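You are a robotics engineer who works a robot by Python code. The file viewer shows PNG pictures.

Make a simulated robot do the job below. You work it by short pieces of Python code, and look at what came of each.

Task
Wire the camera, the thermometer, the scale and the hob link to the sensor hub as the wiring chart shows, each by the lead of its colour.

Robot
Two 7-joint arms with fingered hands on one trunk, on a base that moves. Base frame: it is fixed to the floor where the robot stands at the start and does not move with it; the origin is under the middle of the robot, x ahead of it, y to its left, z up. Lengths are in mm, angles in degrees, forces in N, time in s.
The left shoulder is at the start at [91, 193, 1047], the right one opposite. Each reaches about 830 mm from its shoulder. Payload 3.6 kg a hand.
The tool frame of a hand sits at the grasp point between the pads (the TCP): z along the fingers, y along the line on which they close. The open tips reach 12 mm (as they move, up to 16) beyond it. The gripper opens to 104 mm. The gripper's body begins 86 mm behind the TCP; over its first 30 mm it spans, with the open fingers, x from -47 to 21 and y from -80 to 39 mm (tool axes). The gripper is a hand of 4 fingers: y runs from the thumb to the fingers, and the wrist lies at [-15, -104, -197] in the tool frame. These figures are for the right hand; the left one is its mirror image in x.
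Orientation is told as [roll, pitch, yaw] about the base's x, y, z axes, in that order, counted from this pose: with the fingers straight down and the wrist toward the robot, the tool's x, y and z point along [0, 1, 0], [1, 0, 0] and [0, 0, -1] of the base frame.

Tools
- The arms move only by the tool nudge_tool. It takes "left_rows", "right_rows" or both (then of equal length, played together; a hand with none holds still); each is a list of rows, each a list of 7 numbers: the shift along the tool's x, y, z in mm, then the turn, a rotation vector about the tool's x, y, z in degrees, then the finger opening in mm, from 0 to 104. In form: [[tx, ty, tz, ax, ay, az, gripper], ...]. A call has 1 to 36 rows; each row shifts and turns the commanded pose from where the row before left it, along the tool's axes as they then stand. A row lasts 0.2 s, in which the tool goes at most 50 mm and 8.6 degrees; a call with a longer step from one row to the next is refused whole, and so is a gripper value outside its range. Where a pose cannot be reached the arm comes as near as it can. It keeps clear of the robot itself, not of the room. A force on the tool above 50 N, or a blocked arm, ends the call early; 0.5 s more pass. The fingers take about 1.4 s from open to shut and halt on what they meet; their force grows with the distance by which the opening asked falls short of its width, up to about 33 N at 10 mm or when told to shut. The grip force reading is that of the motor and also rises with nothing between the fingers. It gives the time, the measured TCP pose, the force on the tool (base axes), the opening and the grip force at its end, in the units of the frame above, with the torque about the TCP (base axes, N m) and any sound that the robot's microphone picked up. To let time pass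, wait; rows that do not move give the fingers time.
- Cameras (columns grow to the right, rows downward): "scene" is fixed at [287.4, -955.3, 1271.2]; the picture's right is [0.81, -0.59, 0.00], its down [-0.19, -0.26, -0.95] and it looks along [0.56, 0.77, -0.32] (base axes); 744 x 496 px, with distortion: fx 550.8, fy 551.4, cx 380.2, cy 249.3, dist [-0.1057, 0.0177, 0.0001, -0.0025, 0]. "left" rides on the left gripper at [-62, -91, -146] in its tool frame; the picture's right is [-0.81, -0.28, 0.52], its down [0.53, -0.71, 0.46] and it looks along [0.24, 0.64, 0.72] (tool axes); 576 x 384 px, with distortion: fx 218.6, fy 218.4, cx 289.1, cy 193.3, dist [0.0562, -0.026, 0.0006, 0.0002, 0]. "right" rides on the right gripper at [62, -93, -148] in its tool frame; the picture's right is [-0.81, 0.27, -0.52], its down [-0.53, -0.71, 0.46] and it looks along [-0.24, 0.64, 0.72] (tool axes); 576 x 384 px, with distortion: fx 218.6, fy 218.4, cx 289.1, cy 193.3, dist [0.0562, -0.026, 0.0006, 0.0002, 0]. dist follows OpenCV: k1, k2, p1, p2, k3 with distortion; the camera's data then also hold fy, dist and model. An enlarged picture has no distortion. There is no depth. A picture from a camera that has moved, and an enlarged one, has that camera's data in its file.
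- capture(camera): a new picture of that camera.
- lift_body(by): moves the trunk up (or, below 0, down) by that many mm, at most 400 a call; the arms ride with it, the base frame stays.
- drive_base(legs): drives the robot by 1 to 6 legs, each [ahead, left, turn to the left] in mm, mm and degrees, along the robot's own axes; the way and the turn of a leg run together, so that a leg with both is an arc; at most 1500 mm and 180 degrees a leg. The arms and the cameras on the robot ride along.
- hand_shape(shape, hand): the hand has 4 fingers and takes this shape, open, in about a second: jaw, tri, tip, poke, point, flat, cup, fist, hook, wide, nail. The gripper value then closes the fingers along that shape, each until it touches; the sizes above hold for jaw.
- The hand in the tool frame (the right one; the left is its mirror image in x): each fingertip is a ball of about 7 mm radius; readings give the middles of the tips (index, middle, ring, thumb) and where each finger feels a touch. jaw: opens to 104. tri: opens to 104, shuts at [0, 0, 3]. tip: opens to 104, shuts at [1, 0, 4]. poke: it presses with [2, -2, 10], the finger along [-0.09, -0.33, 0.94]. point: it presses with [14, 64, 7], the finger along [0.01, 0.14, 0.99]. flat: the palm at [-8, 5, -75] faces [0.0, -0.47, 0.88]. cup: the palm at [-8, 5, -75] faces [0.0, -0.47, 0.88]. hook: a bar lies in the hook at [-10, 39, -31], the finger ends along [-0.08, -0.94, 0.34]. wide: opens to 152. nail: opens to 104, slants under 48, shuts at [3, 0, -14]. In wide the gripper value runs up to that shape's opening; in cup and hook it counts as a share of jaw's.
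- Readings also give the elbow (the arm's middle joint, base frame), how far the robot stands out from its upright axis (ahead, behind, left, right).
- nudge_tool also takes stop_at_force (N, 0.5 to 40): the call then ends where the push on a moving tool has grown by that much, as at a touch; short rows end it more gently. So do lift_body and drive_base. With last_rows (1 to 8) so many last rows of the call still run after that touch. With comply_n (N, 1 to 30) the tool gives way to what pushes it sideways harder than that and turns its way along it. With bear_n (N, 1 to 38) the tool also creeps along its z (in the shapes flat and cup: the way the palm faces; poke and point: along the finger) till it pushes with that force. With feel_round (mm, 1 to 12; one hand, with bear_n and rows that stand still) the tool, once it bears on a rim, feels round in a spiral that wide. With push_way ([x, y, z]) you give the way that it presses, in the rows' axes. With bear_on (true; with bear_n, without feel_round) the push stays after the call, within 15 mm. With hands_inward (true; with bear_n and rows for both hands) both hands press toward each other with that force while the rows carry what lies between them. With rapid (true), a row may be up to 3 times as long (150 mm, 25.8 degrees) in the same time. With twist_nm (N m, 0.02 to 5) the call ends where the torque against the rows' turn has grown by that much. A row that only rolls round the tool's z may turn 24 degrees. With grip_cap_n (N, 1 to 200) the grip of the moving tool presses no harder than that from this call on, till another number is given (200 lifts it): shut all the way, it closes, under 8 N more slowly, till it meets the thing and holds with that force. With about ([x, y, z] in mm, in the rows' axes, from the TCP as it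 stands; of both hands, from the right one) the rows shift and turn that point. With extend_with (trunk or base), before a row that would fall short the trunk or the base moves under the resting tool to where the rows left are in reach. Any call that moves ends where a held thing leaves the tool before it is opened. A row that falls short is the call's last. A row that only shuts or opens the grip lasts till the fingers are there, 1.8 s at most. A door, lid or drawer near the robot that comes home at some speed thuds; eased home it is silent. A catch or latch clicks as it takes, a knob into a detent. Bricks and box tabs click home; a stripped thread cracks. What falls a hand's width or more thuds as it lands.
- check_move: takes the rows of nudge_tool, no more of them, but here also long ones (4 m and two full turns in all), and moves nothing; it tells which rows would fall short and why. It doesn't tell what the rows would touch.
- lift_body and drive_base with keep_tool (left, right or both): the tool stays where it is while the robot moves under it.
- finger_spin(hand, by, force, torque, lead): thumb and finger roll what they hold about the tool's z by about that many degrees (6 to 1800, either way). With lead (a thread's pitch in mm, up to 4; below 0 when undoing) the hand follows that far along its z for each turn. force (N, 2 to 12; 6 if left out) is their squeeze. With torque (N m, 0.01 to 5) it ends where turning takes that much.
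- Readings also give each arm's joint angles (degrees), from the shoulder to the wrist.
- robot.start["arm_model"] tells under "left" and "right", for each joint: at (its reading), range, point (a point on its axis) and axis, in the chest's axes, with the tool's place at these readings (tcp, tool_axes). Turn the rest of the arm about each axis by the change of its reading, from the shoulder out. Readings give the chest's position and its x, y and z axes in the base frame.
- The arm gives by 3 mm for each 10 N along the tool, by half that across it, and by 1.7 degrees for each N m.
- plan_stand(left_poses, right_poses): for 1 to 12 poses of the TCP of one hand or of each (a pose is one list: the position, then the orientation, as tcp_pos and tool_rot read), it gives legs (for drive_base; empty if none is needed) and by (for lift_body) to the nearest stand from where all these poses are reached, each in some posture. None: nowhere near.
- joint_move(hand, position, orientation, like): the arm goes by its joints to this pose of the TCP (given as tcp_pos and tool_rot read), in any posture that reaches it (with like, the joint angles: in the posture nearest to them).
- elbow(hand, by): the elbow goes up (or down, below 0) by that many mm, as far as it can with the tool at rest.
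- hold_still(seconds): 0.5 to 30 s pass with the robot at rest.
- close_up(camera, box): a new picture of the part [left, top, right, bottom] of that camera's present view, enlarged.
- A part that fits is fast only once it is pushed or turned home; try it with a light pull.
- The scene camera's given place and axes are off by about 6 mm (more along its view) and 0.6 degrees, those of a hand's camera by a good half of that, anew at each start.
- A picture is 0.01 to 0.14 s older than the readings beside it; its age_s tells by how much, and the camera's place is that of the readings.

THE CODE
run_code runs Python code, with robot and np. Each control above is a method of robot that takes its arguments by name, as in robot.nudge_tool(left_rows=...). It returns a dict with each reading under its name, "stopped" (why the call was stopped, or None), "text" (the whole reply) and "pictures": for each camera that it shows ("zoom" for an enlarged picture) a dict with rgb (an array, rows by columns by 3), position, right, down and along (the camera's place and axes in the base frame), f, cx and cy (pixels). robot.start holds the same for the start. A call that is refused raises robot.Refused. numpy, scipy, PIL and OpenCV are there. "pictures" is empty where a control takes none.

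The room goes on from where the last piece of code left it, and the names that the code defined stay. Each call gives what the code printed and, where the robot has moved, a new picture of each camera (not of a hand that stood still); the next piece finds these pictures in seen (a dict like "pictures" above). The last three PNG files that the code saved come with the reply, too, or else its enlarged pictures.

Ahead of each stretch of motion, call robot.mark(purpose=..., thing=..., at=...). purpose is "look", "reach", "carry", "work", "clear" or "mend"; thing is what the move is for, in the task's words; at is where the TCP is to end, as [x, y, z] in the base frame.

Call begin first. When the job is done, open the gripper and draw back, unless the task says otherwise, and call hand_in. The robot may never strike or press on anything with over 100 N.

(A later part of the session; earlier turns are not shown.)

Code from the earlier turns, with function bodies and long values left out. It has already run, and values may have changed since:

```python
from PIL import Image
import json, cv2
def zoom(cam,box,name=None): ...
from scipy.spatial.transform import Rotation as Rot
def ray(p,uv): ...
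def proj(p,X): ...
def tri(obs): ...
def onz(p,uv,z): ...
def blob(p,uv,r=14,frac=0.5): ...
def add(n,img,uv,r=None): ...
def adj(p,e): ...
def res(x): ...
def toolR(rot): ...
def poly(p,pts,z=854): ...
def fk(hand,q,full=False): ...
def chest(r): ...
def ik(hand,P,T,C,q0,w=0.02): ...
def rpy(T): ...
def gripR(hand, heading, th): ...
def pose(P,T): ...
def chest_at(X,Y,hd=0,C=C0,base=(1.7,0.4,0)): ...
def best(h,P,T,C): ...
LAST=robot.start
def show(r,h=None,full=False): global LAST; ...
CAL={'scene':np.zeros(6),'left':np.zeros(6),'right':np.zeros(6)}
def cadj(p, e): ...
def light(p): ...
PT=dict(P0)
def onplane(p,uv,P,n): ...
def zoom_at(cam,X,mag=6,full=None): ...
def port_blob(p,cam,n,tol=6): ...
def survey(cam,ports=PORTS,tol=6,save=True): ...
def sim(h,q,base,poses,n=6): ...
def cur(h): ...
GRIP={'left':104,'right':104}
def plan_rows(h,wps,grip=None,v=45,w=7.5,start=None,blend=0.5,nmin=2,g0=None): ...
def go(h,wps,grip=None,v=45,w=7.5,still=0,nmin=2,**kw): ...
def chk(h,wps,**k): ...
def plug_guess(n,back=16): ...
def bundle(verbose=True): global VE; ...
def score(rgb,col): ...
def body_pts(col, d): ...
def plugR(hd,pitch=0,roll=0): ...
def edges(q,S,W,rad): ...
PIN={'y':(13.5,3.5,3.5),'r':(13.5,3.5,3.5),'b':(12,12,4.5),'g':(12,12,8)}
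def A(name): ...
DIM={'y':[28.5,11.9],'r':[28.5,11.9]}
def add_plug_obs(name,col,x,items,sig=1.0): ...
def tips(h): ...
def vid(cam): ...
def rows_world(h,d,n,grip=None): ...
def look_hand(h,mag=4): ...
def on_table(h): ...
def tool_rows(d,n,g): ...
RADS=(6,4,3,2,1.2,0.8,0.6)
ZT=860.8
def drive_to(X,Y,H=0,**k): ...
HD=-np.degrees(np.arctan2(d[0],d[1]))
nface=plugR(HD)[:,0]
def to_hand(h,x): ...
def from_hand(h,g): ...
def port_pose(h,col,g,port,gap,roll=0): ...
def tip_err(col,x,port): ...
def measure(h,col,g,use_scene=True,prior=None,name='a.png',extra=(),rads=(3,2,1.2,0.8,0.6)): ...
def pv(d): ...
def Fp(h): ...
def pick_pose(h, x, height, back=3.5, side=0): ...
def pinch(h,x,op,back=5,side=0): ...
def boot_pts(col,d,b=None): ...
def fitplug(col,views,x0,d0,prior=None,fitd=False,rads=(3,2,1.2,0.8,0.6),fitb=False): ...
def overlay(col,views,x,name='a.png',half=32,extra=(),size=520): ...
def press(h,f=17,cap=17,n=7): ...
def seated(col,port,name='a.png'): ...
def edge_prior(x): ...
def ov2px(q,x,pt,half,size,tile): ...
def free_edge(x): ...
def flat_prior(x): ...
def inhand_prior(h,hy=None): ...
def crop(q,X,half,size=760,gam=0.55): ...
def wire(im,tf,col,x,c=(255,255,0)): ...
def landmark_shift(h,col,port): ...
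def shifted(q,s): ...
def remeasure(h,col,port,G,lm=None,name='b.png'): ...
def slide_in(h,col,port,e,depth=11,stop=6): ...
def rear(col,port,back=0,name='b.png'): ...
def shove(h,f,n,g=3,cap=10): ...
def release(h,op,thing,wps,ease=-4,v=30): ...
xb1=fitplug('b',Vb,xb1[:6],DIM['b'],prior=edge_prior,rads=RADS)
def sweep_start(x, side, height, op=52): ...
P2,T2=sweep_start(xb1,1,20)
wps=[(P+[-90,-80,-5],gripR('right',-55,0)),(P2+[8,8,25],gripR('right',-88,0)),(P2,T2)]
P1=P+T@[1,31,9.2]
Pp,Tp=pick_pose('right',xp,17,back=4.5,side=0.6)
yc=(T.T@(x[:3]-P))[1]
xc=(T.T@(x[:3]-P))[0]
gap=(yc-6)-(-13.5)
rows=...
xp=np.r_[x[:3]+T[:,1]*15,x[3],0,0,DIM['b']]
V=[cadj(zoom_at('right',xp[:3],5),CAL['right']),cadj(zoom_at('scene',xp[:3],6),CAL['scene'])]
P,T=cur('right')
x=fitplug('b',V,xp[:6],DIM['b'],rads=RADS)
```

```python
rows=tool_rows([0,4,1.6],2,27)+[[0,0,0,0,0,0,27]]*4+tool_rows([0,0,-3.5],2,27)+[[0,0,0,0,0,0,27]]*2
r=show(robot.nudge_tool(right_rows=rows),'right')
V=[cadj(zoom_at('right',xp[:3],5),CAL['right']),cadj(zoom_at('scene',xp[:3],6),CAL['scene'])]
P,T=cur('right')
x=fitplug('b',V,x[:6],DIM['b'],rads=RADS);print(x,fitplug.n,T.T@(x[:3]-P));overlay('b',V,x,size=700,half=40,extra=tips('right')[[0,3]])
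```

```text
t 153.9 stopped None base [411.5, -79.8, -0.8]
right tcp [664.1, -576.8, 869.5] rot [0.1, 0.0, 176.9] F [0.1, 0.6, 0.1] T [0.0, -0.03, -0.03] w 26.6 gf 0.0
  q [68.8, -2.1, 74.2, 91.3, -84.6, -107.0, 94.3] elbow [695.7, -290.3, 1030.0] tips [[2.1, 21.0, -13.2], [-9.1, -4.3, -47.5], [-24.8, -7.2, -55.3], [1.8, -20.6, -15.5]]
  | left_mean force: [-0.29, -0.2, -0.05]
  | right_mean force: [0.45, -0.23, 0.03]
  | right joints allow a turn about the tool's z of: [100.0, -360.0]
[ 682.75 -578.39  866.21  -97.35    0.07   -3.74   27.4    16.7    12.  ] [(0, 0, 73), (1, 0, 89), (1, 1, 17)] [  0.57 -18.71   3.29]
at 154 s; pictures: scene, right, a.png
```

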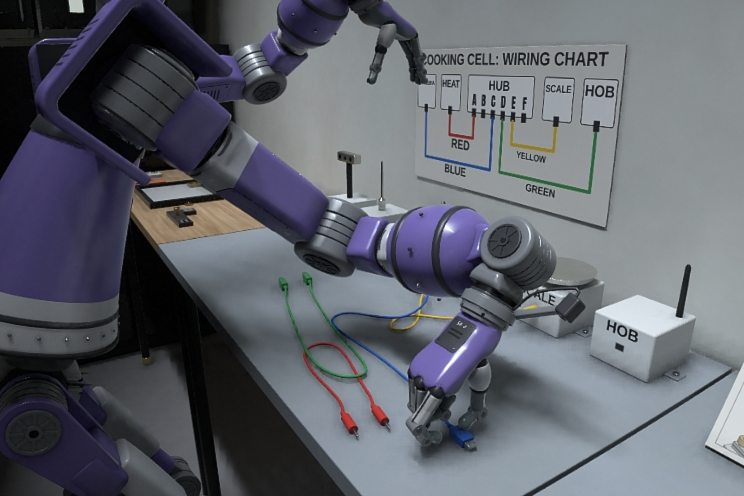

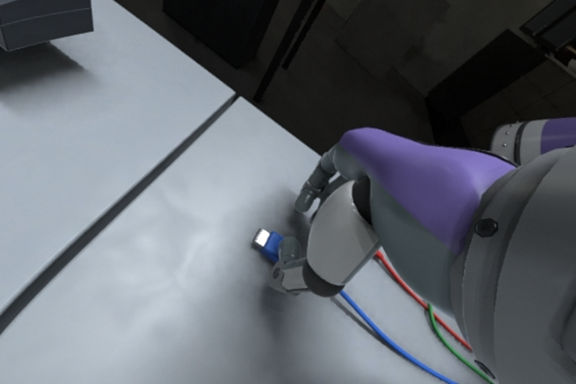

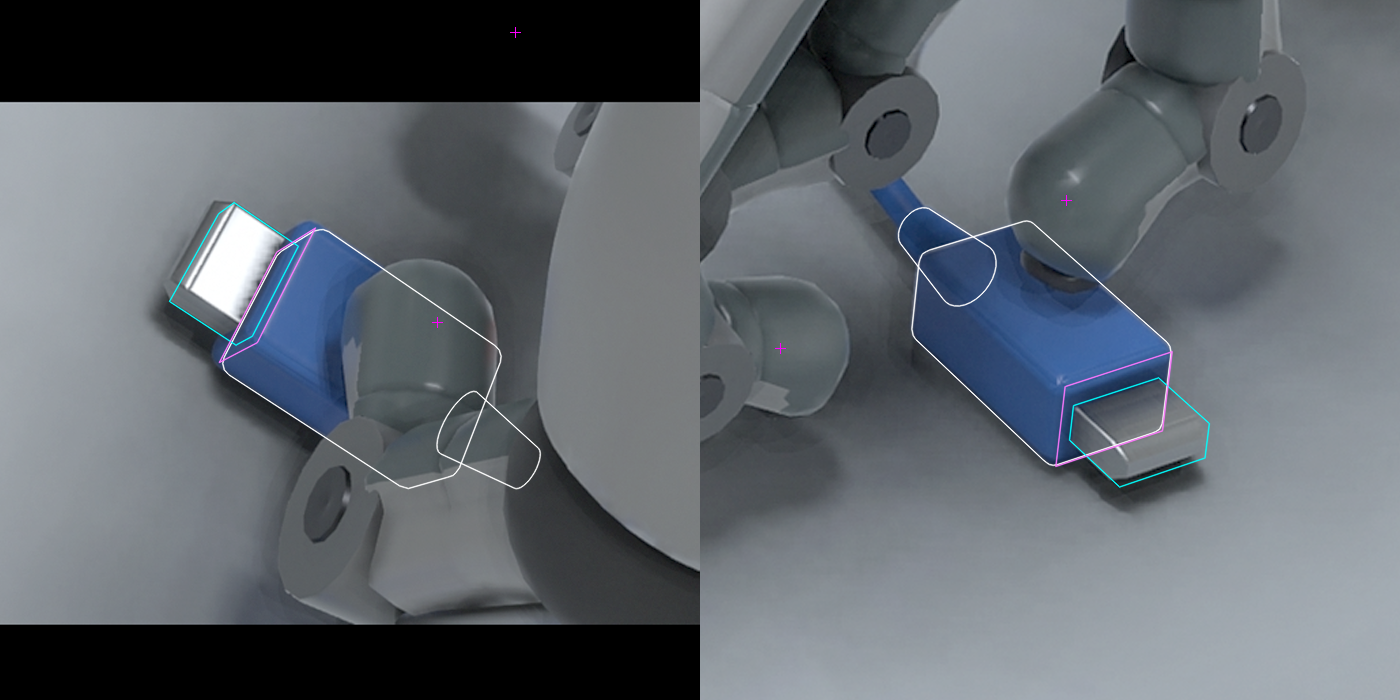

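```python
def pinch(h,x,op,back=5,side=0,via=None):
    Pp,Tp=pick_pose(h,x,0.5,back,side)
    wp=[(Pp,Tp)] if via is None else [(Pp+[0,0,via],Tp),(Pp,Tp)]
    rows=plan_rows(h,wp,grip=op,v=8,w=6,blend=0.25)
    robot.nudge_tool(**{h+'_rows':rows})
    r=robot.nudge_tool(**{h+'_rows':[[0,0,0,0,0,0,op]]*3},bear_n=3);print('touch',r[h+'_tcp_pos'],r.get(h+'_mean force'),r.get(h+'_touch'))
    r=show(robot.nudge_tool(**{h+'_rows':[[0,0,0,0,0,0,0]]*4},bear_n=3,grip_cap_n=5),h);GRIP[h]=0
xp=fitplug('b',V[1:],x[:6],DIM['b'],prior=lambda y:[(y[2]-(ZT+5.5))/0.2,y[4]/0.3,y[5]/0.3]);print(xp)
robot.mark(purpose='reach',thing='blue lead',at=[float(v) for v in pick_pose('right',xp,0)[0]])
pinch('right',xp,27,back=4.5,side=0.6,via=17)
assert LAST['right_grip_force']>3 and LAST['right_width']>11
robot.mark(purpose='carry',thing='blue lead',at=[1005,268,883])
r=show(robot.nudge_tool(right_rows=[[0]*7]+tool_rows([0,0,-32],4,0),grip_cap_n=8),'right')
G=dict(c=np.array([7.3,-1,-13.3]),R=np.diag([1,-1,-1.]),d=np.array(DIM['b']))
x=measure('right','b',G,rads=RADS);G=to_hand('right',x)
a,tf=crop(measure.V[0],x[:3],26,640);wire(a,tf,'b',x);b,tf=crop(measure.V[1],x[:3],26,640);wire(b,tf,'b',x);Image.fromarray(np.concatenate([a,b],1)).save('a.png')
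```

```text
[ 682.83 -578.34  866.28  -96.97   -0.01   -0.11   27.4    16.7    12.  ]
touch [683.4, -571.0, 852.8] [-0.01, 0.24, 1.54] [[5.8, 16.2, -6.6], None, None, None]
t 158.0 stopped None base [411.5, -79.8, -0.8]
right tcp [683.5, -570.7, 853.0] rot [-0.3, 0.0, 172.8] F [-0.8, 1.2, 2.7] T [-0.01, 0.09, -0.01] w 12.5 gf 4.9
  q [70.2, -1.5, 75.4, 85.3, -83.8, -108.1, 102.7] elbow [698.9, -293.0, 1036.0] tips [[2.8, 13.1, -14.8], [-8.5, -3.5, -54.4], [-24.8, -6.8, -62.2], [3.7, -14.7, -15.5]]
  | left_mean force: [0.32, -0.09, -0.02]
  | right_mean force: [-0.51, 0.12, 2.8]
  | right_touch: [[3.6, 11.3, -9.7], -, -, [3.5, -9.6, -14.8]]
  | right joints allow a turn about the tool's z of: [90.0, -360.0]
t 159.4 stopped None base [411.5, -79.8, -0.8]
right tcp [684.2, -569.9, 884.9] rot [-0.3, 0.1, 172.8] F [-0.1, -0.7, -0.8] T [0.02, -0.02, 0.01] w 11.8 gf 8.0
  q [72.8, -1.7, 74.2, 88.9, -87.5, -109.7, 98.6] elbow [708.2, -291.8, 1047.9] tips [[2.5, 13.4, -12.8], [-8.9, -3.4, -58.1], [-24.4, -5.0, -65.2], [3.7, -14.7, -15.5]]
  | right_touch: [[2.2, 8.4, -11.7], -, -, [3.5, -9.0, -13.9]]
  | right joints allow a turn about the tool's z of: [90.0, -360.0]
plug [ 683.05 -579.65  897.56  -97.87    0.9    -0.15] n [(0, 0, 121), (0, 1, 17), (1, 0, 89), (1, 1, 15)] sd [0.04 0.06 0.05 0.21 0.27 0.89] in hand [  9.75  -0.11 -12.71]
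at 159 s; pictures: scene, right, a.png
```

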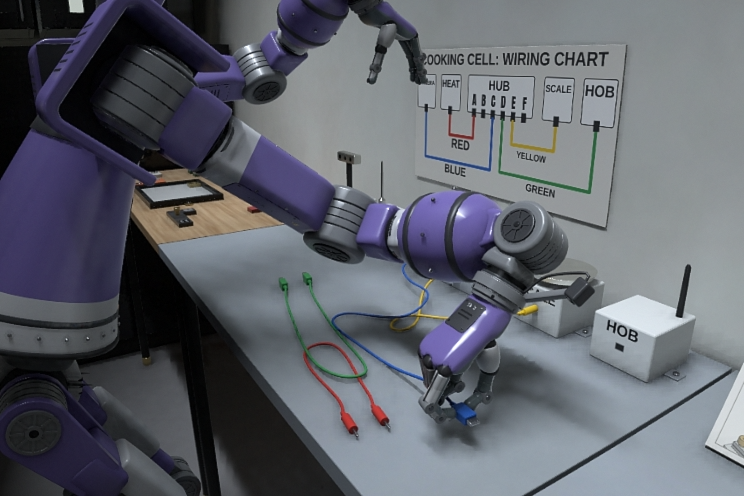

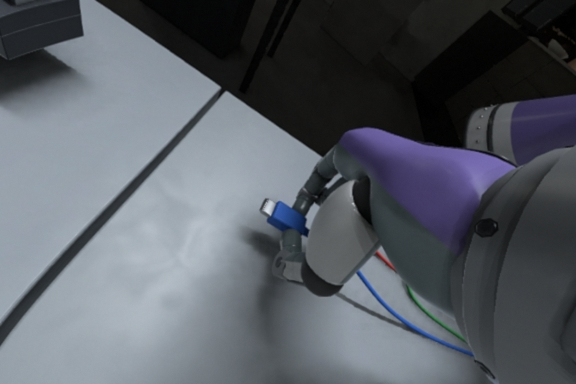

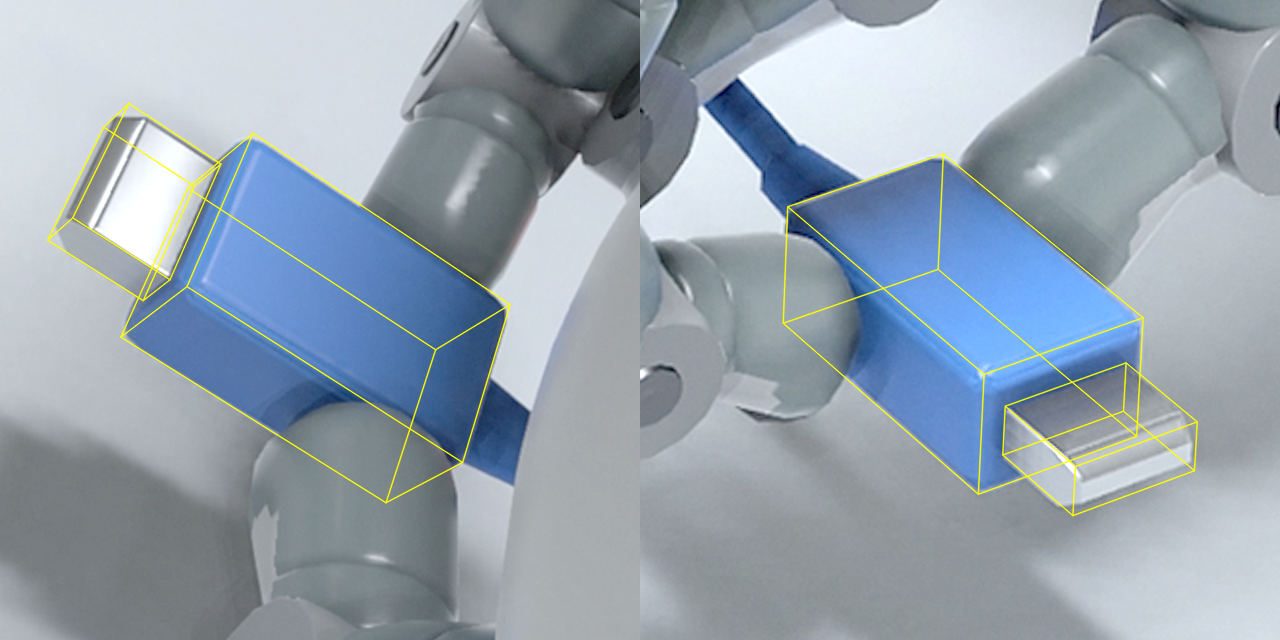

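```python
q0=np.array([57,0,10,80,-50,-110,75.])
for b in [(350,530,25),(355,520,20),(345,500,30),(350,560,25)]:
    sim('right',q0,b,[('pre',[915,274,940],gripR('right',-4,0)),('cam',[1010,268,883],gripR('right',-4,0))],n=2)
def rel_pose(P,hd,base_final):
    x,y,h=LAST['robot x, y, heading'];X,Y,H=base_final
    d=Rot.from_euler('z',h-H,degrees=True).apply(np.array(P,float)-[X,Y,0]);return d+[x,y,0],gripR('right',hd+h-H,0)
Pm,Tm=rel_pose([925,273,935],-3.5,(350,535,25));print(Pm,rpy(Tm))
P,T=cur('right');wps=[(P+[40,5,35],gripR('right',-78,0)),(Pm,Tm)];chk('right',wps)
```

```text
(350, 530, 25) pre maxerr 0.0 minmargin 0 [  53.    5.   29.   97.  -55. -115.   62.] elbow [662. 417. 989.] min z 989
(350, 530, 25) cam maxerr 0.1 minmargin 8 [ 66.  10.  32.  60. -53. -98.  78.] elbow [ 718.  409. 1041.] min z 1009
(355, 520, 20) pre maxerr 0.0 minmargin 0 [  55.    1.   23.   94.  -56. -115.   64.] elbow [657. 408. 994.] min z 994
(355, 520, 20) cam maxerr 0.1 minmargin 8 [ 69.   6.  27.  56. -54. -98.  81.] elbow [ 715.  396. 1050.] min z 1016
(345, 500, 30) pre maxerr 0.0 minmargin 0 [  53.    4.   33.   99.  -58. -115.   61.] elbow [663. 416. 987.] min z 987
(345, 500, 30) cam maxerr 0.0 minmargin 8 [ 65.  10.  37.  63. -56. -99.  78.] elbow [ 718.  407. 1036.] min z 1007
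(350, 560, 25) pre maxerr 0.0 minmargin 0 [  52.    9.   30.   97.  -51. -115.   61.] elbow [664. 423. 987.] min z 987
(350, 560, 25) cam maxerr 0.1 minmargin 9 [ 65.  14.  32.  60. -50. -97.  77.] elbow [ 719.  419. 1040.] min z 1008
[ 815.15 -565.94  935.  ] [   0.     0.  -119.3]
every row is in reach
right fingertips at the last pose, as now bent (base frame): [[811.0, -579.0, 947.0], [809.0, -560.0, 992.0], [796.0, -550.0, 999.0], [825.0, -555.0, 949.0]]
at 159 s; pictures: scene
```

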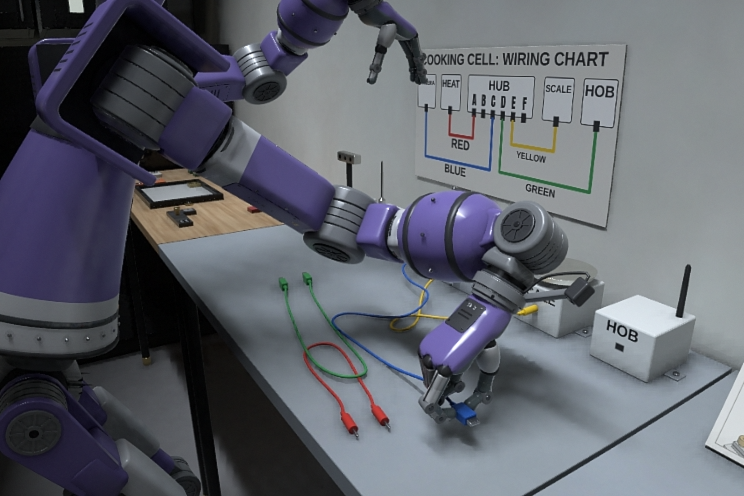

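```python
r=go('right',wps,v=35,w=7.5)
r=drive_to(335,150,25)
x_,y_,h_=LAST['robot x, y, heading']
assert abs(x_-335)<22
r=drive_to(349,535,h_)
print(survey('right'));bundle(False);print(PT['cam'])
x,e=remeasure('right','b','cam',G)
```

```text
t 162.1 stopped None base [411.5, -79.8, -0.8]
right tcp [817.6, -566.1, 934.8] rot [-0.1, -0.4, -119.5] F [0.4, -0.3, -0.1] T [0.0, 0.0, 0.01] w 11.7 gf 7.9
  q [59.1, -1.0, 38.2, 93.6, -63.9, -104.9, 57.3] elbow [667.8, -285.1, 1000.9] tips [[2.5, 13.4, -12.8], [-8.9, -3.4, -58.1], [-24.4, -5.0, -65.2], [3.7, -14.7, -15.5]]
  | right_touch: [[1.8, 8.6, -11.6], -, -, [2.2, -9.4, -14.3]]
  | right joints allow a turn about the tool's z of: [120.0, -280.0]
t 165.2 stopped None base [331.6, 157.0, 25.3]
left tcp [837.7, 368.1, 1247.1] rot [0.0, 0.1, 25.1] F [0.5, 1.0, -0.3] T [0.0, 0.02, -0.02] w 103.8 gf 0.1
  q [111.8, 5.4, -48.4, 83.8, 44.8, -115.1, 53.7] elbow [577.8, 490.7, 1255.4] tips [[-5.7, 57.8, 3.2], [10.3, 59.4, 3.9], [27.9, 59.6, 0.0], [0.0, -59.6, 1.7]]
right tcp [911.1, -109.8, 933.8] rot [0.0, -0.5, -93.9] F [0.1, 0.0, 0.1] T [0.03, -0.01, 0.01] w 11.4 gf 8.1
  q [59.1, -1.0, 38.2, 93.6, -63.9, -104.9, 57.4] elbow [656.2, 78.9, 1004.5] tips [[2.9, 11.9, -12.9], [-8.9, -3.4, -58.1], [-24.4, -5.0, -65.2], [3.7, -14.7, -15.5]]
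  | right_touch: [[0.5, 7.8, -11.5], -, -, [1.8, -9.0, -13.0]]
t 168.5 stopped None base [356.9, 530.1, 24.9]
left tcp [858.3, 743.8, 1248.1] rot [-0.1, 0.1, 24.7] F [0.3, 0.3, 1.0] T [-0.02, 0.01, 0.02] w 103.8 gf 0.0
  q [111.8, 5.4, -48.4, 83.8, 44.8, -115.0, 53.7] elbow [600.7, 868.4, 1255.3] tips [[-5.7, 57.8, 3.2], [10.3, 59.4, 3.9], [27.9, 59.6, 0.0], [0.0, -59.6, 1.7]]
right tcp [929.3, 266.8, 933.6] rot [0.0, -0.3, -94.0] F [-1.2, 1.0, -0.4] T [-0.02, 0.02, 0.0] w 11.4 gf 8.2
  q [59.1, -1.0, 38.2, 93.6, -63.9, -104.8, 57.4] elbow [675.7, 455.4, 1001.7] tips [[2.9, 11.9, -12.9], [-8.9, -3.4, -58.1], [-24.4, -5.0, -65.2], [3.7, -14.7, -15.5]]
  | right_touch: [[1.1, 8.0, -10.8], -, -, [1.6, -9.0, -13.6]]
2
[1030.49  266.48  895.89]
tip err [-67.49  -8.01  46.06  -5.28  -5.91  -0.54] by TCP [-68.53  -6.74  50.9   -0.73   1.21  -0.55] [(0, 0, 115), (0, 1, 20), (1, 0, 5), (1, 1, 13)] in hand [ 11.01  -0.63 -10.69]
at 169 s; pictures: scene, right, left, survey_right.png, b.png
```

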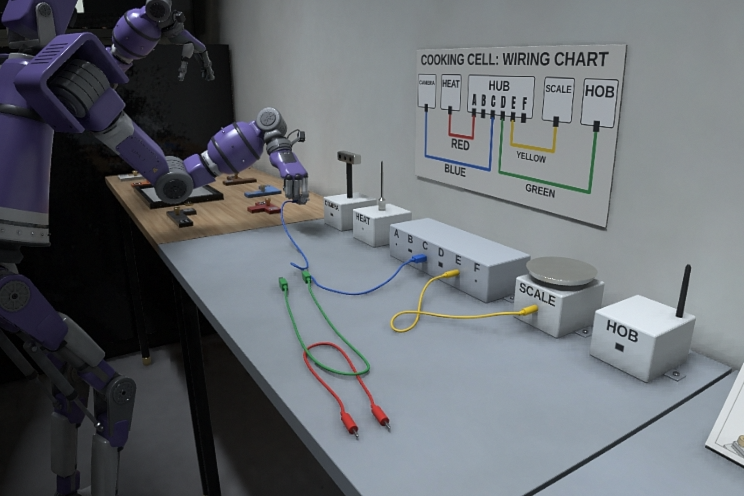

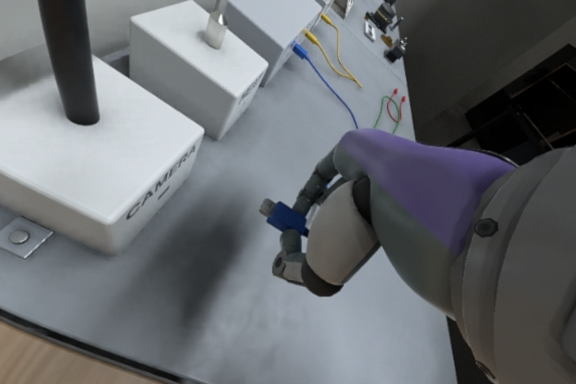

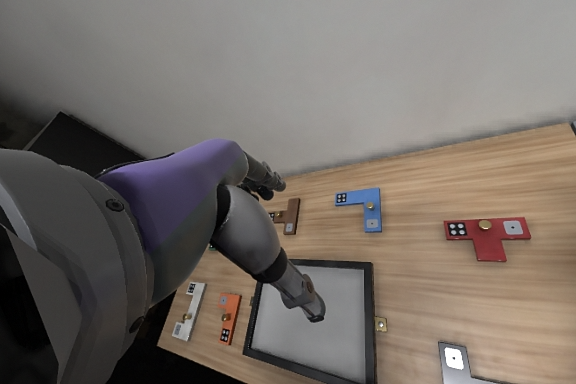

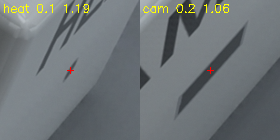

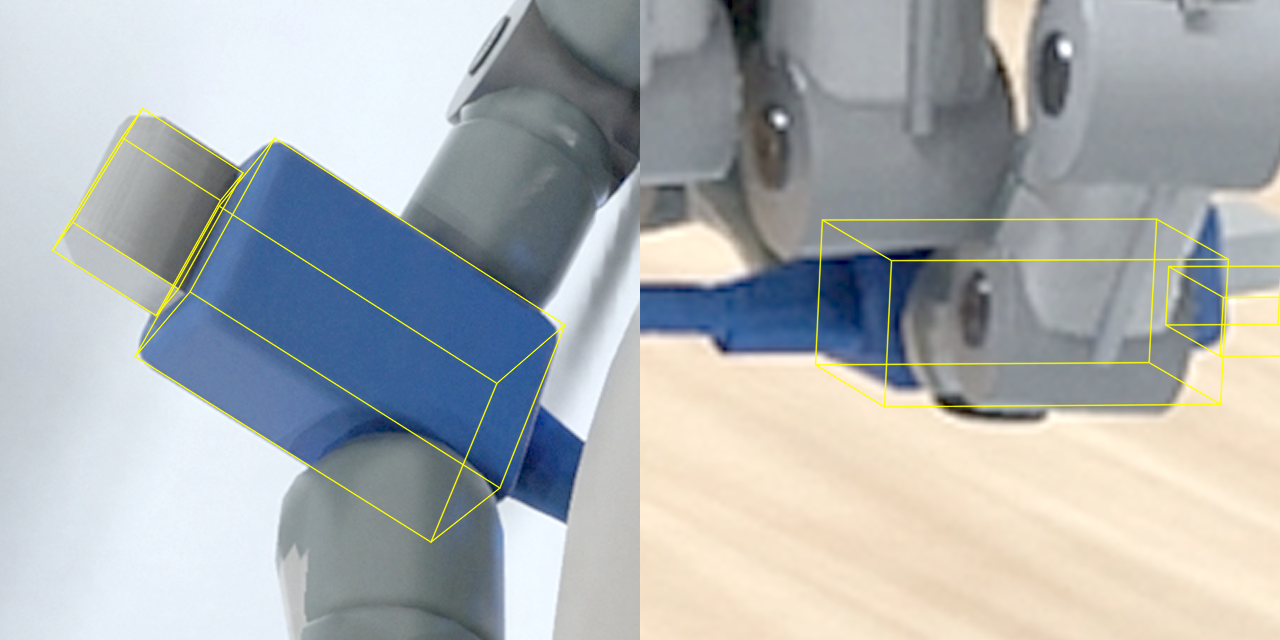

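```python
Pd,Td=port_pose('right','b',G,'cam',3.5);print(Pd,rpy(Td))
wps=[(Pd-nface*22+[0,0,4],Td),(Pd-nface*10,Td),(Pd,Td)]
chk('right',wps+[(Pd+nface*14,Td)])
r=go('right',wps,v=16,still=2)
def remeasure(h,col,port,G,lm=None,name='b.png',ang=1.2):
    x0=from_hand(h,G);a=plugR(*x0[3:6])[:,0]
    V=[cadj(zoom_at(h,x0[:3]+a*6,5),CAL[h]),cadj(zoom_at('scene',x0[:3],6),CAL['scene'])]
    if lm: V[0]=shifted(V[0],landmark_shift(h,*lm))
    # the hand camera's place is noisy: fit its view alone for the turn, then let it shift when the scene view is added
    los=x0[:3]-V[0]['position'];los/=np.linalg.norm(los)
    xh=fitplug(col,V[:1],x0[:6],x0[6:],prior=lambda y:[(y[:3]-x0[:3])@los/0.1,(y[4]-x0[4])/ang,(y[5]-x0[5])/0.1],rads=(4,3,2,1.2,0.8,0.6))
    mid=(xh[:3]+x0[:3])/2 if not lm else xh[:3]
    x=fitplug(col,V[1:],np.r_[mid,xh[3:6]],x0[6:],prior=lambda y:list((y[:3]-mid)/0.7)+[(y[3]-xh[3])/0.3,(y[4]-xh[4])/ang,(y[5]-x0[5])/0.1],rads=(3,2,1.2,0.8,0.6))
    e=tip_err(col,x,port);print('tip err',e,'| hand cam',tip_err(col,xh,port),'| by TCP',tip_err(col,x0,port),fitplug.n)
    V[0]=shifted(V[0],x[:3]-xh[:3])
    if col in'yr': overlay(col,V,x,name,size=640,extra=[PT[port]])
    else:
        a,tf=crop(V[0],x[:3]+nface*3,26,640);wire(a,tf,col,x);b,tf=crop(V[1],x[:3]+nface*0,30,640);wire(b,tf,col,x)
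        cv2.drawMarker(b,tuple(int(v) for v in tf(PT[port])[0]),(255,0,255),0,14);Image.fromarray(np.concatenate([a,b],1)).save(name)
    remeasure.V=V
    return x,e
x,e=remeasure('right','b','cam',G)
```

```text
[994.35 268.79 883.39] [ -1.2    0.26 -93.26]
every row is in reach
right fingertips at the last pose, as now bent (base frame): [[1012.0, 255.0, 896.0], [1002.0, 270.0, 941.0], [986.0, 273.0, 948.0], [1014.0, 282.0, 898.0]]
t 170.4 stopped None base [356.8, 529.7, 24.9]
right tcp [997.9, 266.2, 882.3] rot [-1.2, 0.1, -93.6] F [-1.2, -0.2, -0.4] T [0.02, 0.0, -0.03] w 11.3 gf 8.3
  q [66.5, 5.3, 39.9, 66.4, -61.1, -95.8, 71.2] elbow [717.4, 431.7, 1034.2] tips [[2.9, 11.9, -12.9], [-8.9, -3.4, -58.1], [-24.4, -5.0, -65.2], [3.7, -14.7, -15.5]]
  | left_mean force: [0.06, -0.3, 0.09]
  | right_mean force: [-0.27, 0.25, -0.09]
  | right_touch: [[0.5, 6.9, -11.1], -, -, [1.6, -9.2, -13.2]]
  | right joints allow a turn about the tool's z of: [40.0, -180.0]
tip err [-0.48 -1.76 -0.07 -0.05 -0.54 -0.16] | hand cam [-1.79 -1.51 -1.02 -0.05 -0.28 -0.16] | by TCP [ 0.22 -2.5  -1.09 -0.34  0.   -0.16] [(0, 0, 7), (0, 1, 11)]
at 170 s; pictures: scene, right, b.png
```

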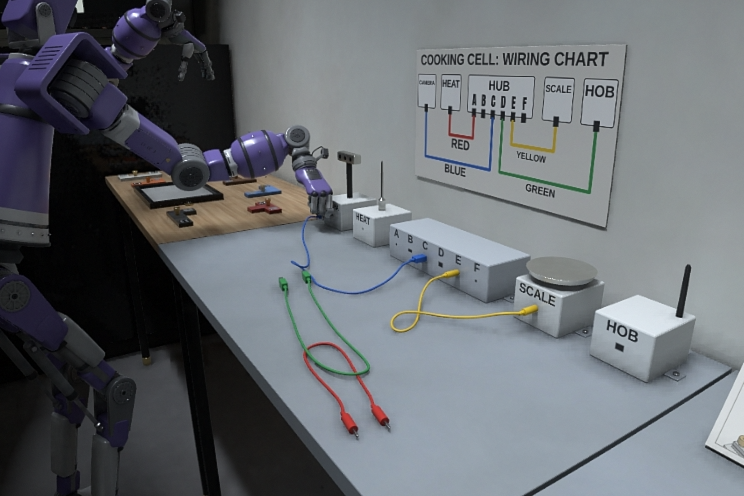

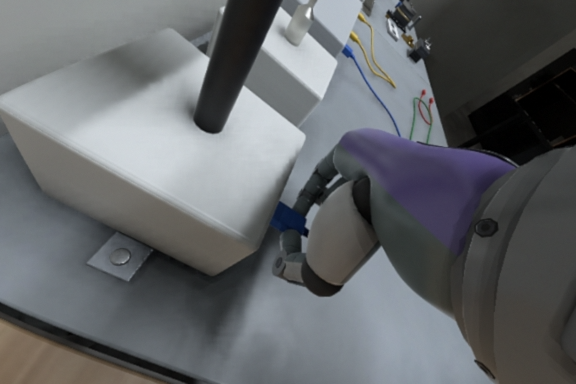

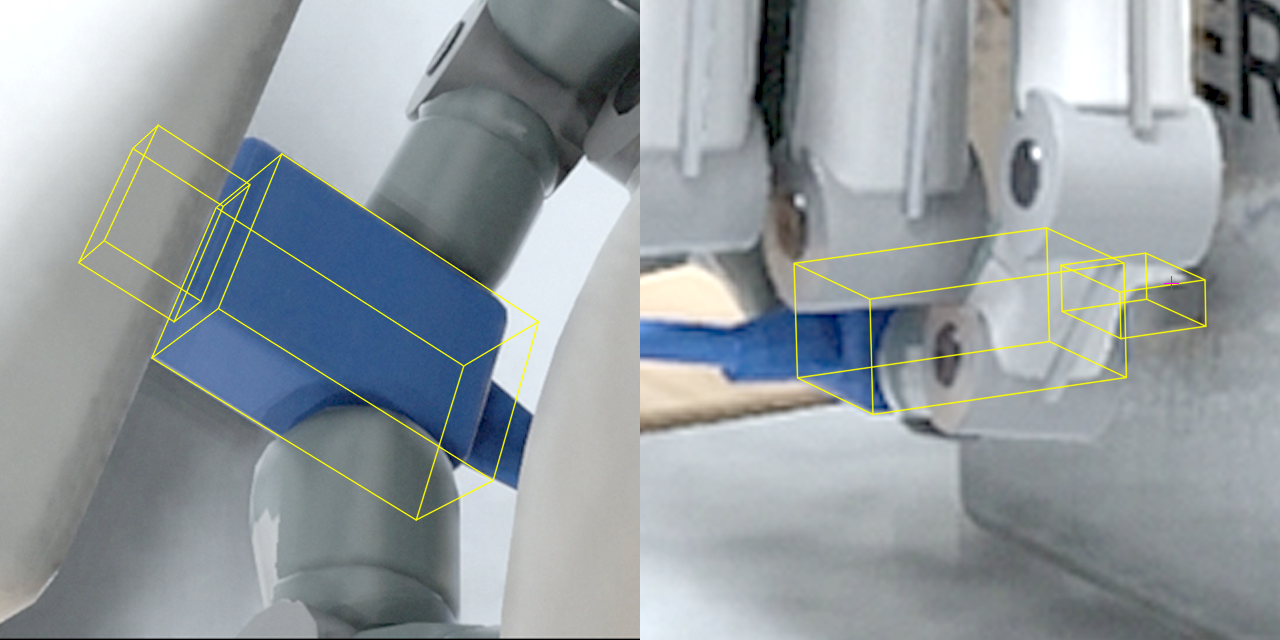

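```python
def camB(q): return np.stack([q['right'],q['down'],q['along']],1)
def to_cam(q,x): B=camB(q);return dict(c=B.T@(x[:3]-q['position']),R=B.T@plugR(*x[3:6]),d=x[6:].copy())
def from_cam(q,g):
    B=camB(q);e=Rot.from_matrix(B@g['R']).as_euler('ZYX',degrees=True);return np.r_[q['position']+B@g['c'],e[0],-e[1],e[2],g['d']]
x0=fitplug('b',measure.V,np.r_[683.05,-579.65,897.56,-97.87,0.9,-0.15],DIM['b'],rads=(1.2,0.8,0.6));Gc=to_cam(measure.V[0],x0)
def remeasure(h,col,port,G,Gc,lm=None,name='b.png',ang=1.0):
    x0=from_hand(h,G);a=plugR(*x0[3:6])[:,0]
    V=[cadj(zoom_at(h,x0[:3]+a*6,5),CAL[h]),cadj(zoom_at('scene',x0[:3],6),CAL['scene'])]
    if lm: V[0]=shifted(V[0],landmark_shift(h,*lm))
    xc=from_cam(V[0],Gc);los=xc[:3]-V[0]['position'];los/=np.linalg.norm(los)
    xh=fitplug(col,V[:1],xc[:6],xc[6:],prior=lambda y:[(y[:3]-xc[:3])@los/0.1,(y[:3]-xc[:3])@a/0.3,(y[4]-xc[4])/ang,(y[5]-xc[5])/0.1],rads=(1.5,1.0,0.7,0.5))
    mid=xh[:3] if lm else (xh[:3]*0.6+0.4*x0[:3])
    x=fitplug(col,V[1:],np.r_[mid,xh[3:6]],x0[6:],prior=lambda y:list((y[:3]-mid)/0.7)+[(y[3]-xh[3])/0.3,(y[4]-xh[4])/ang,(y[5]-xh[5])/0.1],rads=(2,1.2,0.8,0.6))
    e=tip_err(col,x,port);print('tip err',e,'| hand cam',tip_err(col,xh,port),'| by TCP',tip_err(col,x0,port),fitplug.n)
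    V[0]=shifted(V[0],x[:3]-xh[:3])
    if col in'yr': overlay(col,V,x,name,size=640,extra=[PT[port]])
    else:
        a,tf=crop(V[0],x[:3]+nface*3,26,640);wire(a,tf,col,x);b,tf=crop(V[1],x[:3]+nface*0,30,640);wire(b,tf,col,x)
        u=np.round(tf(x[:3]+boot_pts(col,x[6:])@plugR(*x[3:6]).T)*8).astype(np.int32);cv2.polylines(b,[cv2.convexHull(u)],True,(255,255,0),1,cv2.LINE_AA,3)
        cv2.drawMarker(b,tuple(int(v) for v in tf(PT[port])[0]),(255,0,255),0,14);Image.fromarray(np.concatenate([a,b],1)).save(name)
    remeasure.V=V
    return x,e
x,e=remeasure('right','b','cam',G,Gc)
```

```text
tip err [ 0.37 -0.9  -0.13  0.01 -0.2  -0.08] | hand cam [ 1.7  -0.66  0.14  0.04  0.1  -0.08] | by TCP [ 0.22 -2.5  -1.09 -0.34  0.   -0.16] [(0, 0, 8), (0, 1, 11)]
at 170 s; pictures: b.png
```

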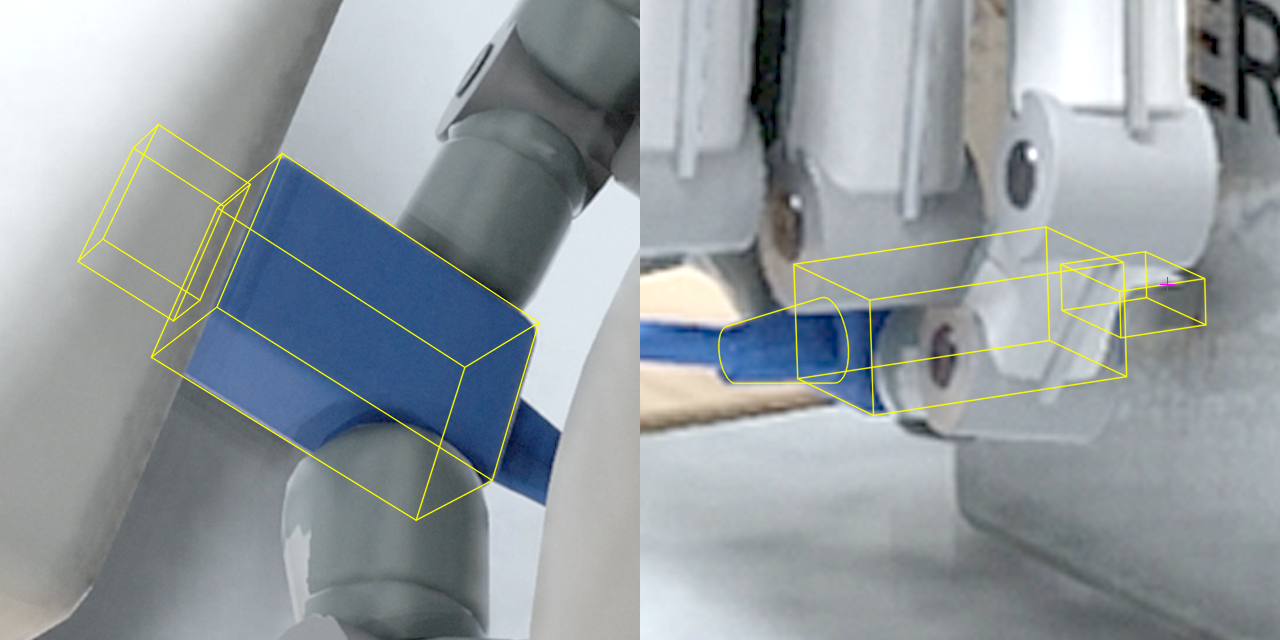

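```python
G=to_hand('right',x)
d=slide_in('right','b','cam',[0.4,-1.1,-0.1],depth=6,stop=5)
P,T=cur('right');way=[float(v) for v in T.T@nface]
r=show(robot.nudge_tool(right_rows=[[0]*7]*3,bear_n=4,push_way=way),'right')
x,e=remeasure('right','b','cam',G,Gc)
```

```text
t 172.3 stopped stopped in row 6 (right hand): the force on the tool changed by as much as was asked; the commanded pose now lies on the row's line, as far along as the tool got base [356.8, 529.7, 24.9]
right tcp [1000.0, 267.6, 883.3] rot [-1.1, 0.1, -93.5] F [-1.9, -1.1, -0.1] T [0.01, -0.01, 0.03] w 11.3 gf 8.1
  q [67.0, 5.5, 39.8, 65.2, -61.2, -95.5, 71.7] elbow [717.1, 434.9, 1033.7] tips [[2.9, 11.9, -12.9], [-8.9, -3.4, -58.1], [-24.4, -5.0, -65.2], [1.7, -15.1, -15.2]]
  | right_touch: [[2.0, 8.3, -12.2], -, -, [1.5, -9.6, -13.9]]
  | right joints allow a turn about the tool's z of: [30.0, -180.0]
  | stopped in row 6 (right hand): the force on the tool changed by as much as was asked; the commanded pose now lies on the row's line, as far along as the tool got
depth by travel 2.39923192129894 F [-1.82 -1.23 -0.1 ]
t 173.0 stopped None base [356.8, 529.7, 24.9]
right tcp [1000.0, 267.8, 883.8] rot [-1.2, 0.1, -93.5] F [-3.1, -0.3, -0.2] T [0.02, -0.04, -0.01] w 11.3 gf 8.2
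  q [67.1, 5.6, 39.8, 65.2, -61.2, -95.6, 71.7] elbow [716.6, 432.3, 1036.9] tips [[2.9, 11.9, -12.9], [-8.9, -3.4, -58.1], [-24.4, -5.0, -65.2], [2.9, -14.7, -15.3]]
  | left_mean force: [0.11, -0.32, 0.07]
  | right_mean force: [-3.28, -0.64, -0.62]
  | right_touch: [[2.0, 7.9, -12.0], -, -, [1.3, -9.5, -13.7]]
  | right joints allow a turn about the tool's z of: [30.0, -180.0]
tip err [ 2.36  0.96  0.43 -1.22 -0.29 -0.12] | hand cam [ 3.91  0.77  0.35 -1.21 -0.24 -0.12] | by TCP [ 2.35  0.89  1.37  0.11 -0.2  -0.08] [(0, 0, 8), (0, 1, 11)]
at 173 s; pictures: scene, right, b.png
```

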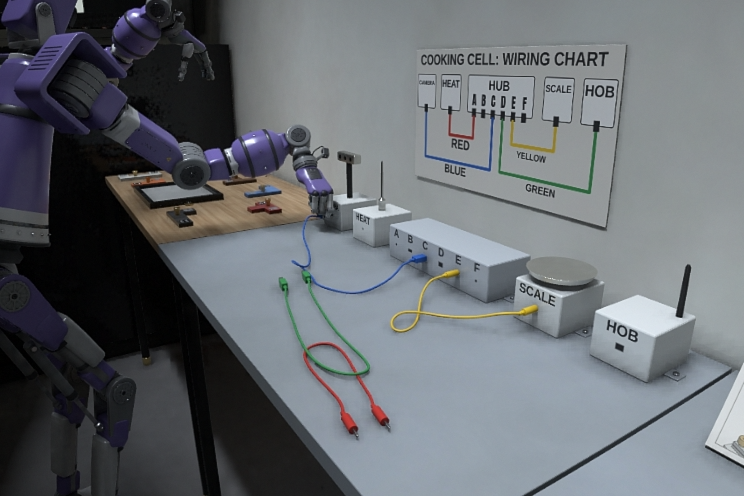

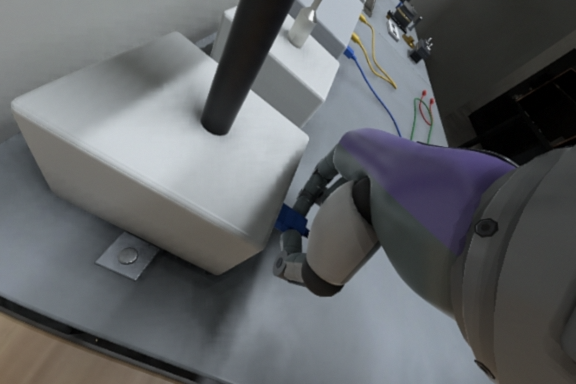

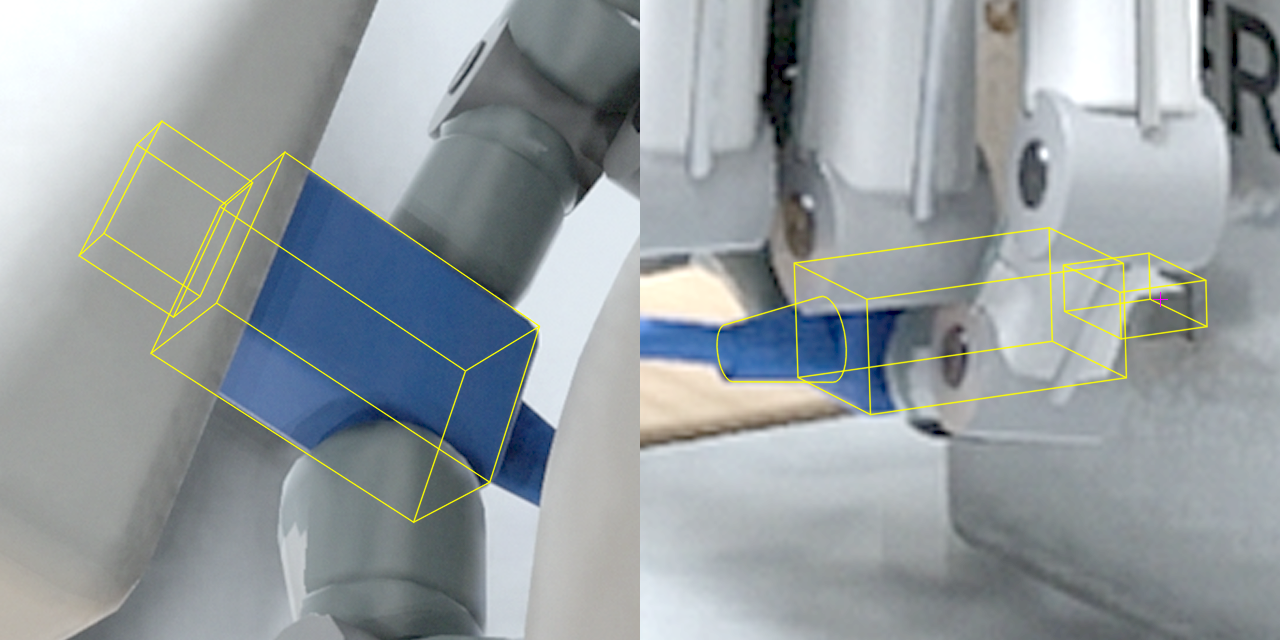

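```python
r=show(robot.nudge_tool(right_rows=rows_world('right',pv([0,-1.0,-0.8]),2)+[[0]*7]*4,bear_n=8,push_way=way,grip_cap_n=12),'right')
x,e=remeasure('right','b','cam',G,Gc)
q=remeasure.V[1];a,tf=crop(q,PT['cam']-nface*18,30,900,0.8)
for dd,c_ in((4,(255,0,0)),):
    xx=np.r_[PT['cam']-nface*(13.7+9-dd),HD,0,0,DIM['b']];u=np.round(tf(xx[:3]+boot_pts('b',xx[6:])@plugR(HD).T)*8).astype(np.int32);cv2.polylines(a,[cv2.convexHull(u)],True,c_,1,cv2.LINE_AA,3);wire(a,tf,'b',xx,c_)
Image.fromarray(a).save('a.png')
```

```text
t 174.4 stopped None base [356.8, 529.7, 24.9]
right tcp [1001.0, 267.5, 882.0] rot [-1.1, 0.1, -93.6] F [-6.6, -1.0, -0.6] T [0.03, -0.1, -0.03] w 11.4 gf 12.0
  q [67.3, 5.8, 39.8, 64.4, -61.1, -95.4, 72.2] elbow [720.4, 434.0, 1034.6] tips [[2.8, 12.0, -13.5], [-8.9, -3.4, -58.1], [-24.4, -5.0, -65.2], [2.6, -14.5, -15.0]]
  | left_mean force: [-0.01, 0.07, -0.26]
  | right_mean force: [-6.45, -0.77, 0.0]
  | right_touch: [[0.9, 6.0, -12.1], -, -, [1.8, -10.1, -14.7]]
  | right joints allow a turn about the tool's z of: [30.0, -180.0]
tip err [ 4.   -0.02 -0.47 -2.49  0.01 -0.16] | hand cam [ 6.2  -0.35  0.23 -2.48 -0.31 -0.16] | by TCP [ 3.35  0.61 -0.37  0.01 -0.1  -0.08] [(0, 0, 8), (0, 1, 12)]
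at 174 s; pictures: scene, b.png, a.png
```

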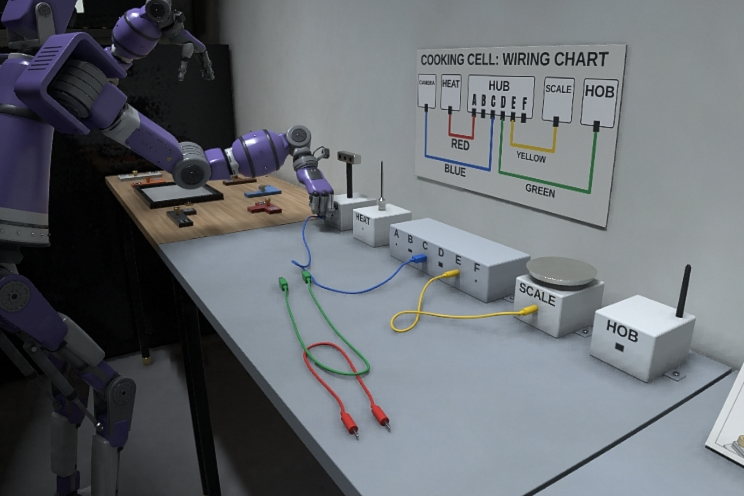

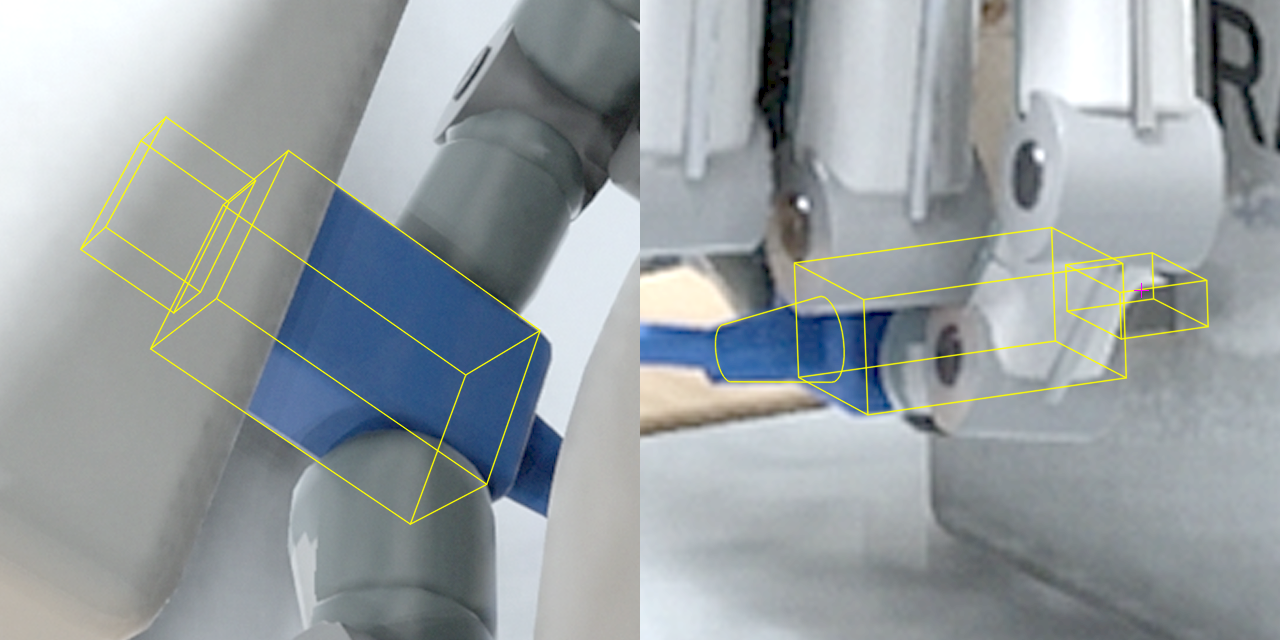

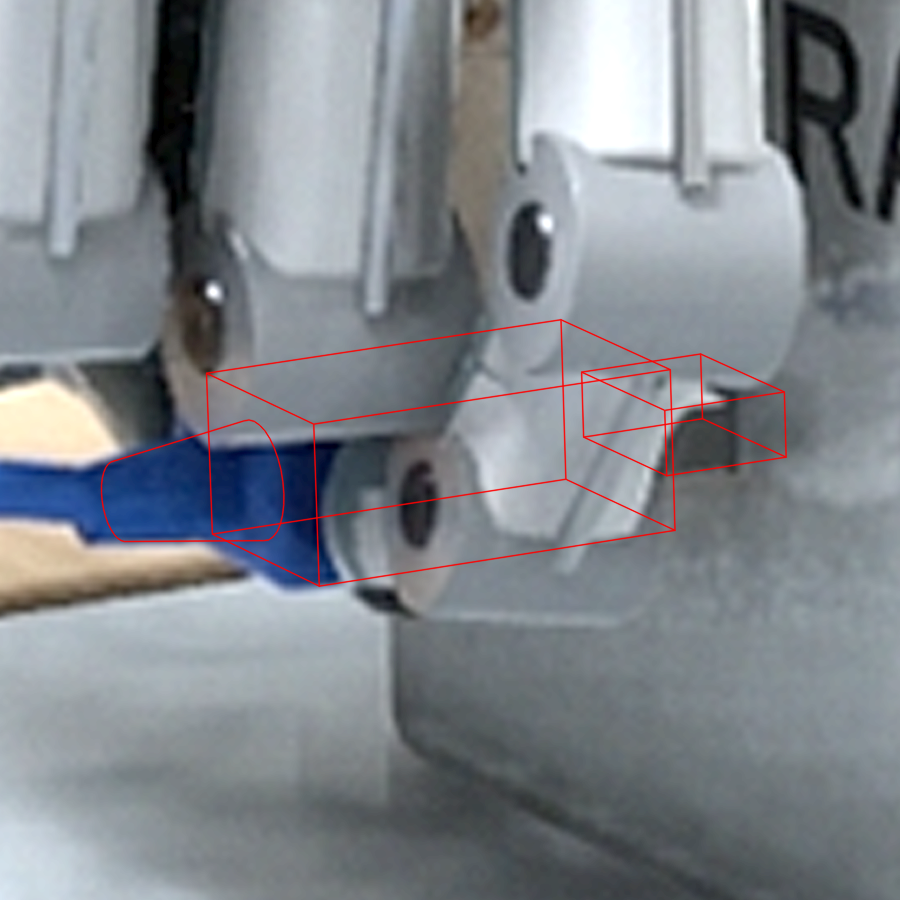

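```python
r=show(robot.nudge_tool(right_rows=rows_world('right',pv([0,-1.6,0.2]),2)+[[0]*7]*3,bear_n=9,push_way=way,grip_cap_n=13),'right')
def depth_view(col,port,dd,name='a.png'):
    L=DIM[col][0];q=cadj(zoom_at('scene',PT[port]-nface*20,6),CAL['scene']);a,tf=crop(q,PT[port]-nface*20,30,700,0.8)
    xx=np.r_[PT[port]-nface*(L/2+PIN[col][0]-dd),HD,0,0,DIM[col]];c_=(255,0,0) if col!='r' else (0,255,255)
    u=np.round(tf(xx[:3]+boot_pts(col,xx[6:])@plugR(HD).T)*8).astype(np.int32);cv2.polylines(a,[cv2.convexHull(u)],True,c_,1,cv2.LINE_AA,3)
    qh=cadj(zoom_at('right',xx[:3],5),CAL['right']);b,tf2=crop(qh,xx[:3],30,700)
    if col in'gb': wire(a,tf,col,xx,c_);wire(b,tf2,col,xx,c_)
    else:
        for im,t in((a,tf),(b,tf2)): cv2.polylines(im,[cv2.convexHull(np.round(t(xx[:3]+body_pts(col,xx[6:])@plugR(HD).T)*8).astype(np.int32))],True,c_,1,cv2.LINE_AA,3)
    Image.fromarray(np.concatenate([b,a],1)).save(name)
depth_view('b','cam',4)
```

```text
t 175.6 stopped None base [356.8, 529.7, 24.9]
right tcp [1002.5, 266.8, 881.2] rot [-1.2, 0.1, -93.5] F [-7.4, 1.4, -0.2] T [0.0, -0.09, 0.01] w 11.4 gf 12.6
  q [67.5, 6.1, 39.8, 63.8, -61.0, -95.1, 72.2] elbow [719.9, 433.0, 1039.8] tips [[2.8, 12.0, -13.5], [-8.9, -3.4, -58.1], [-24.4, -5.0, -65.2], [2.6, -14.5, -15.0]]
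  | left_mean force: [-0.22, 0.26, 0.12]
  | right_mean force: [-7.14, 0.96, -0.02]
  | right_touch: [[1.0, 6.5, -10.9], -, -, [0.7, -10.1, -13.4]]
  | right joints allow a turn about the tool's z of: [30.0, -180.0]
at 176 s; pictures: scene, a.png
```

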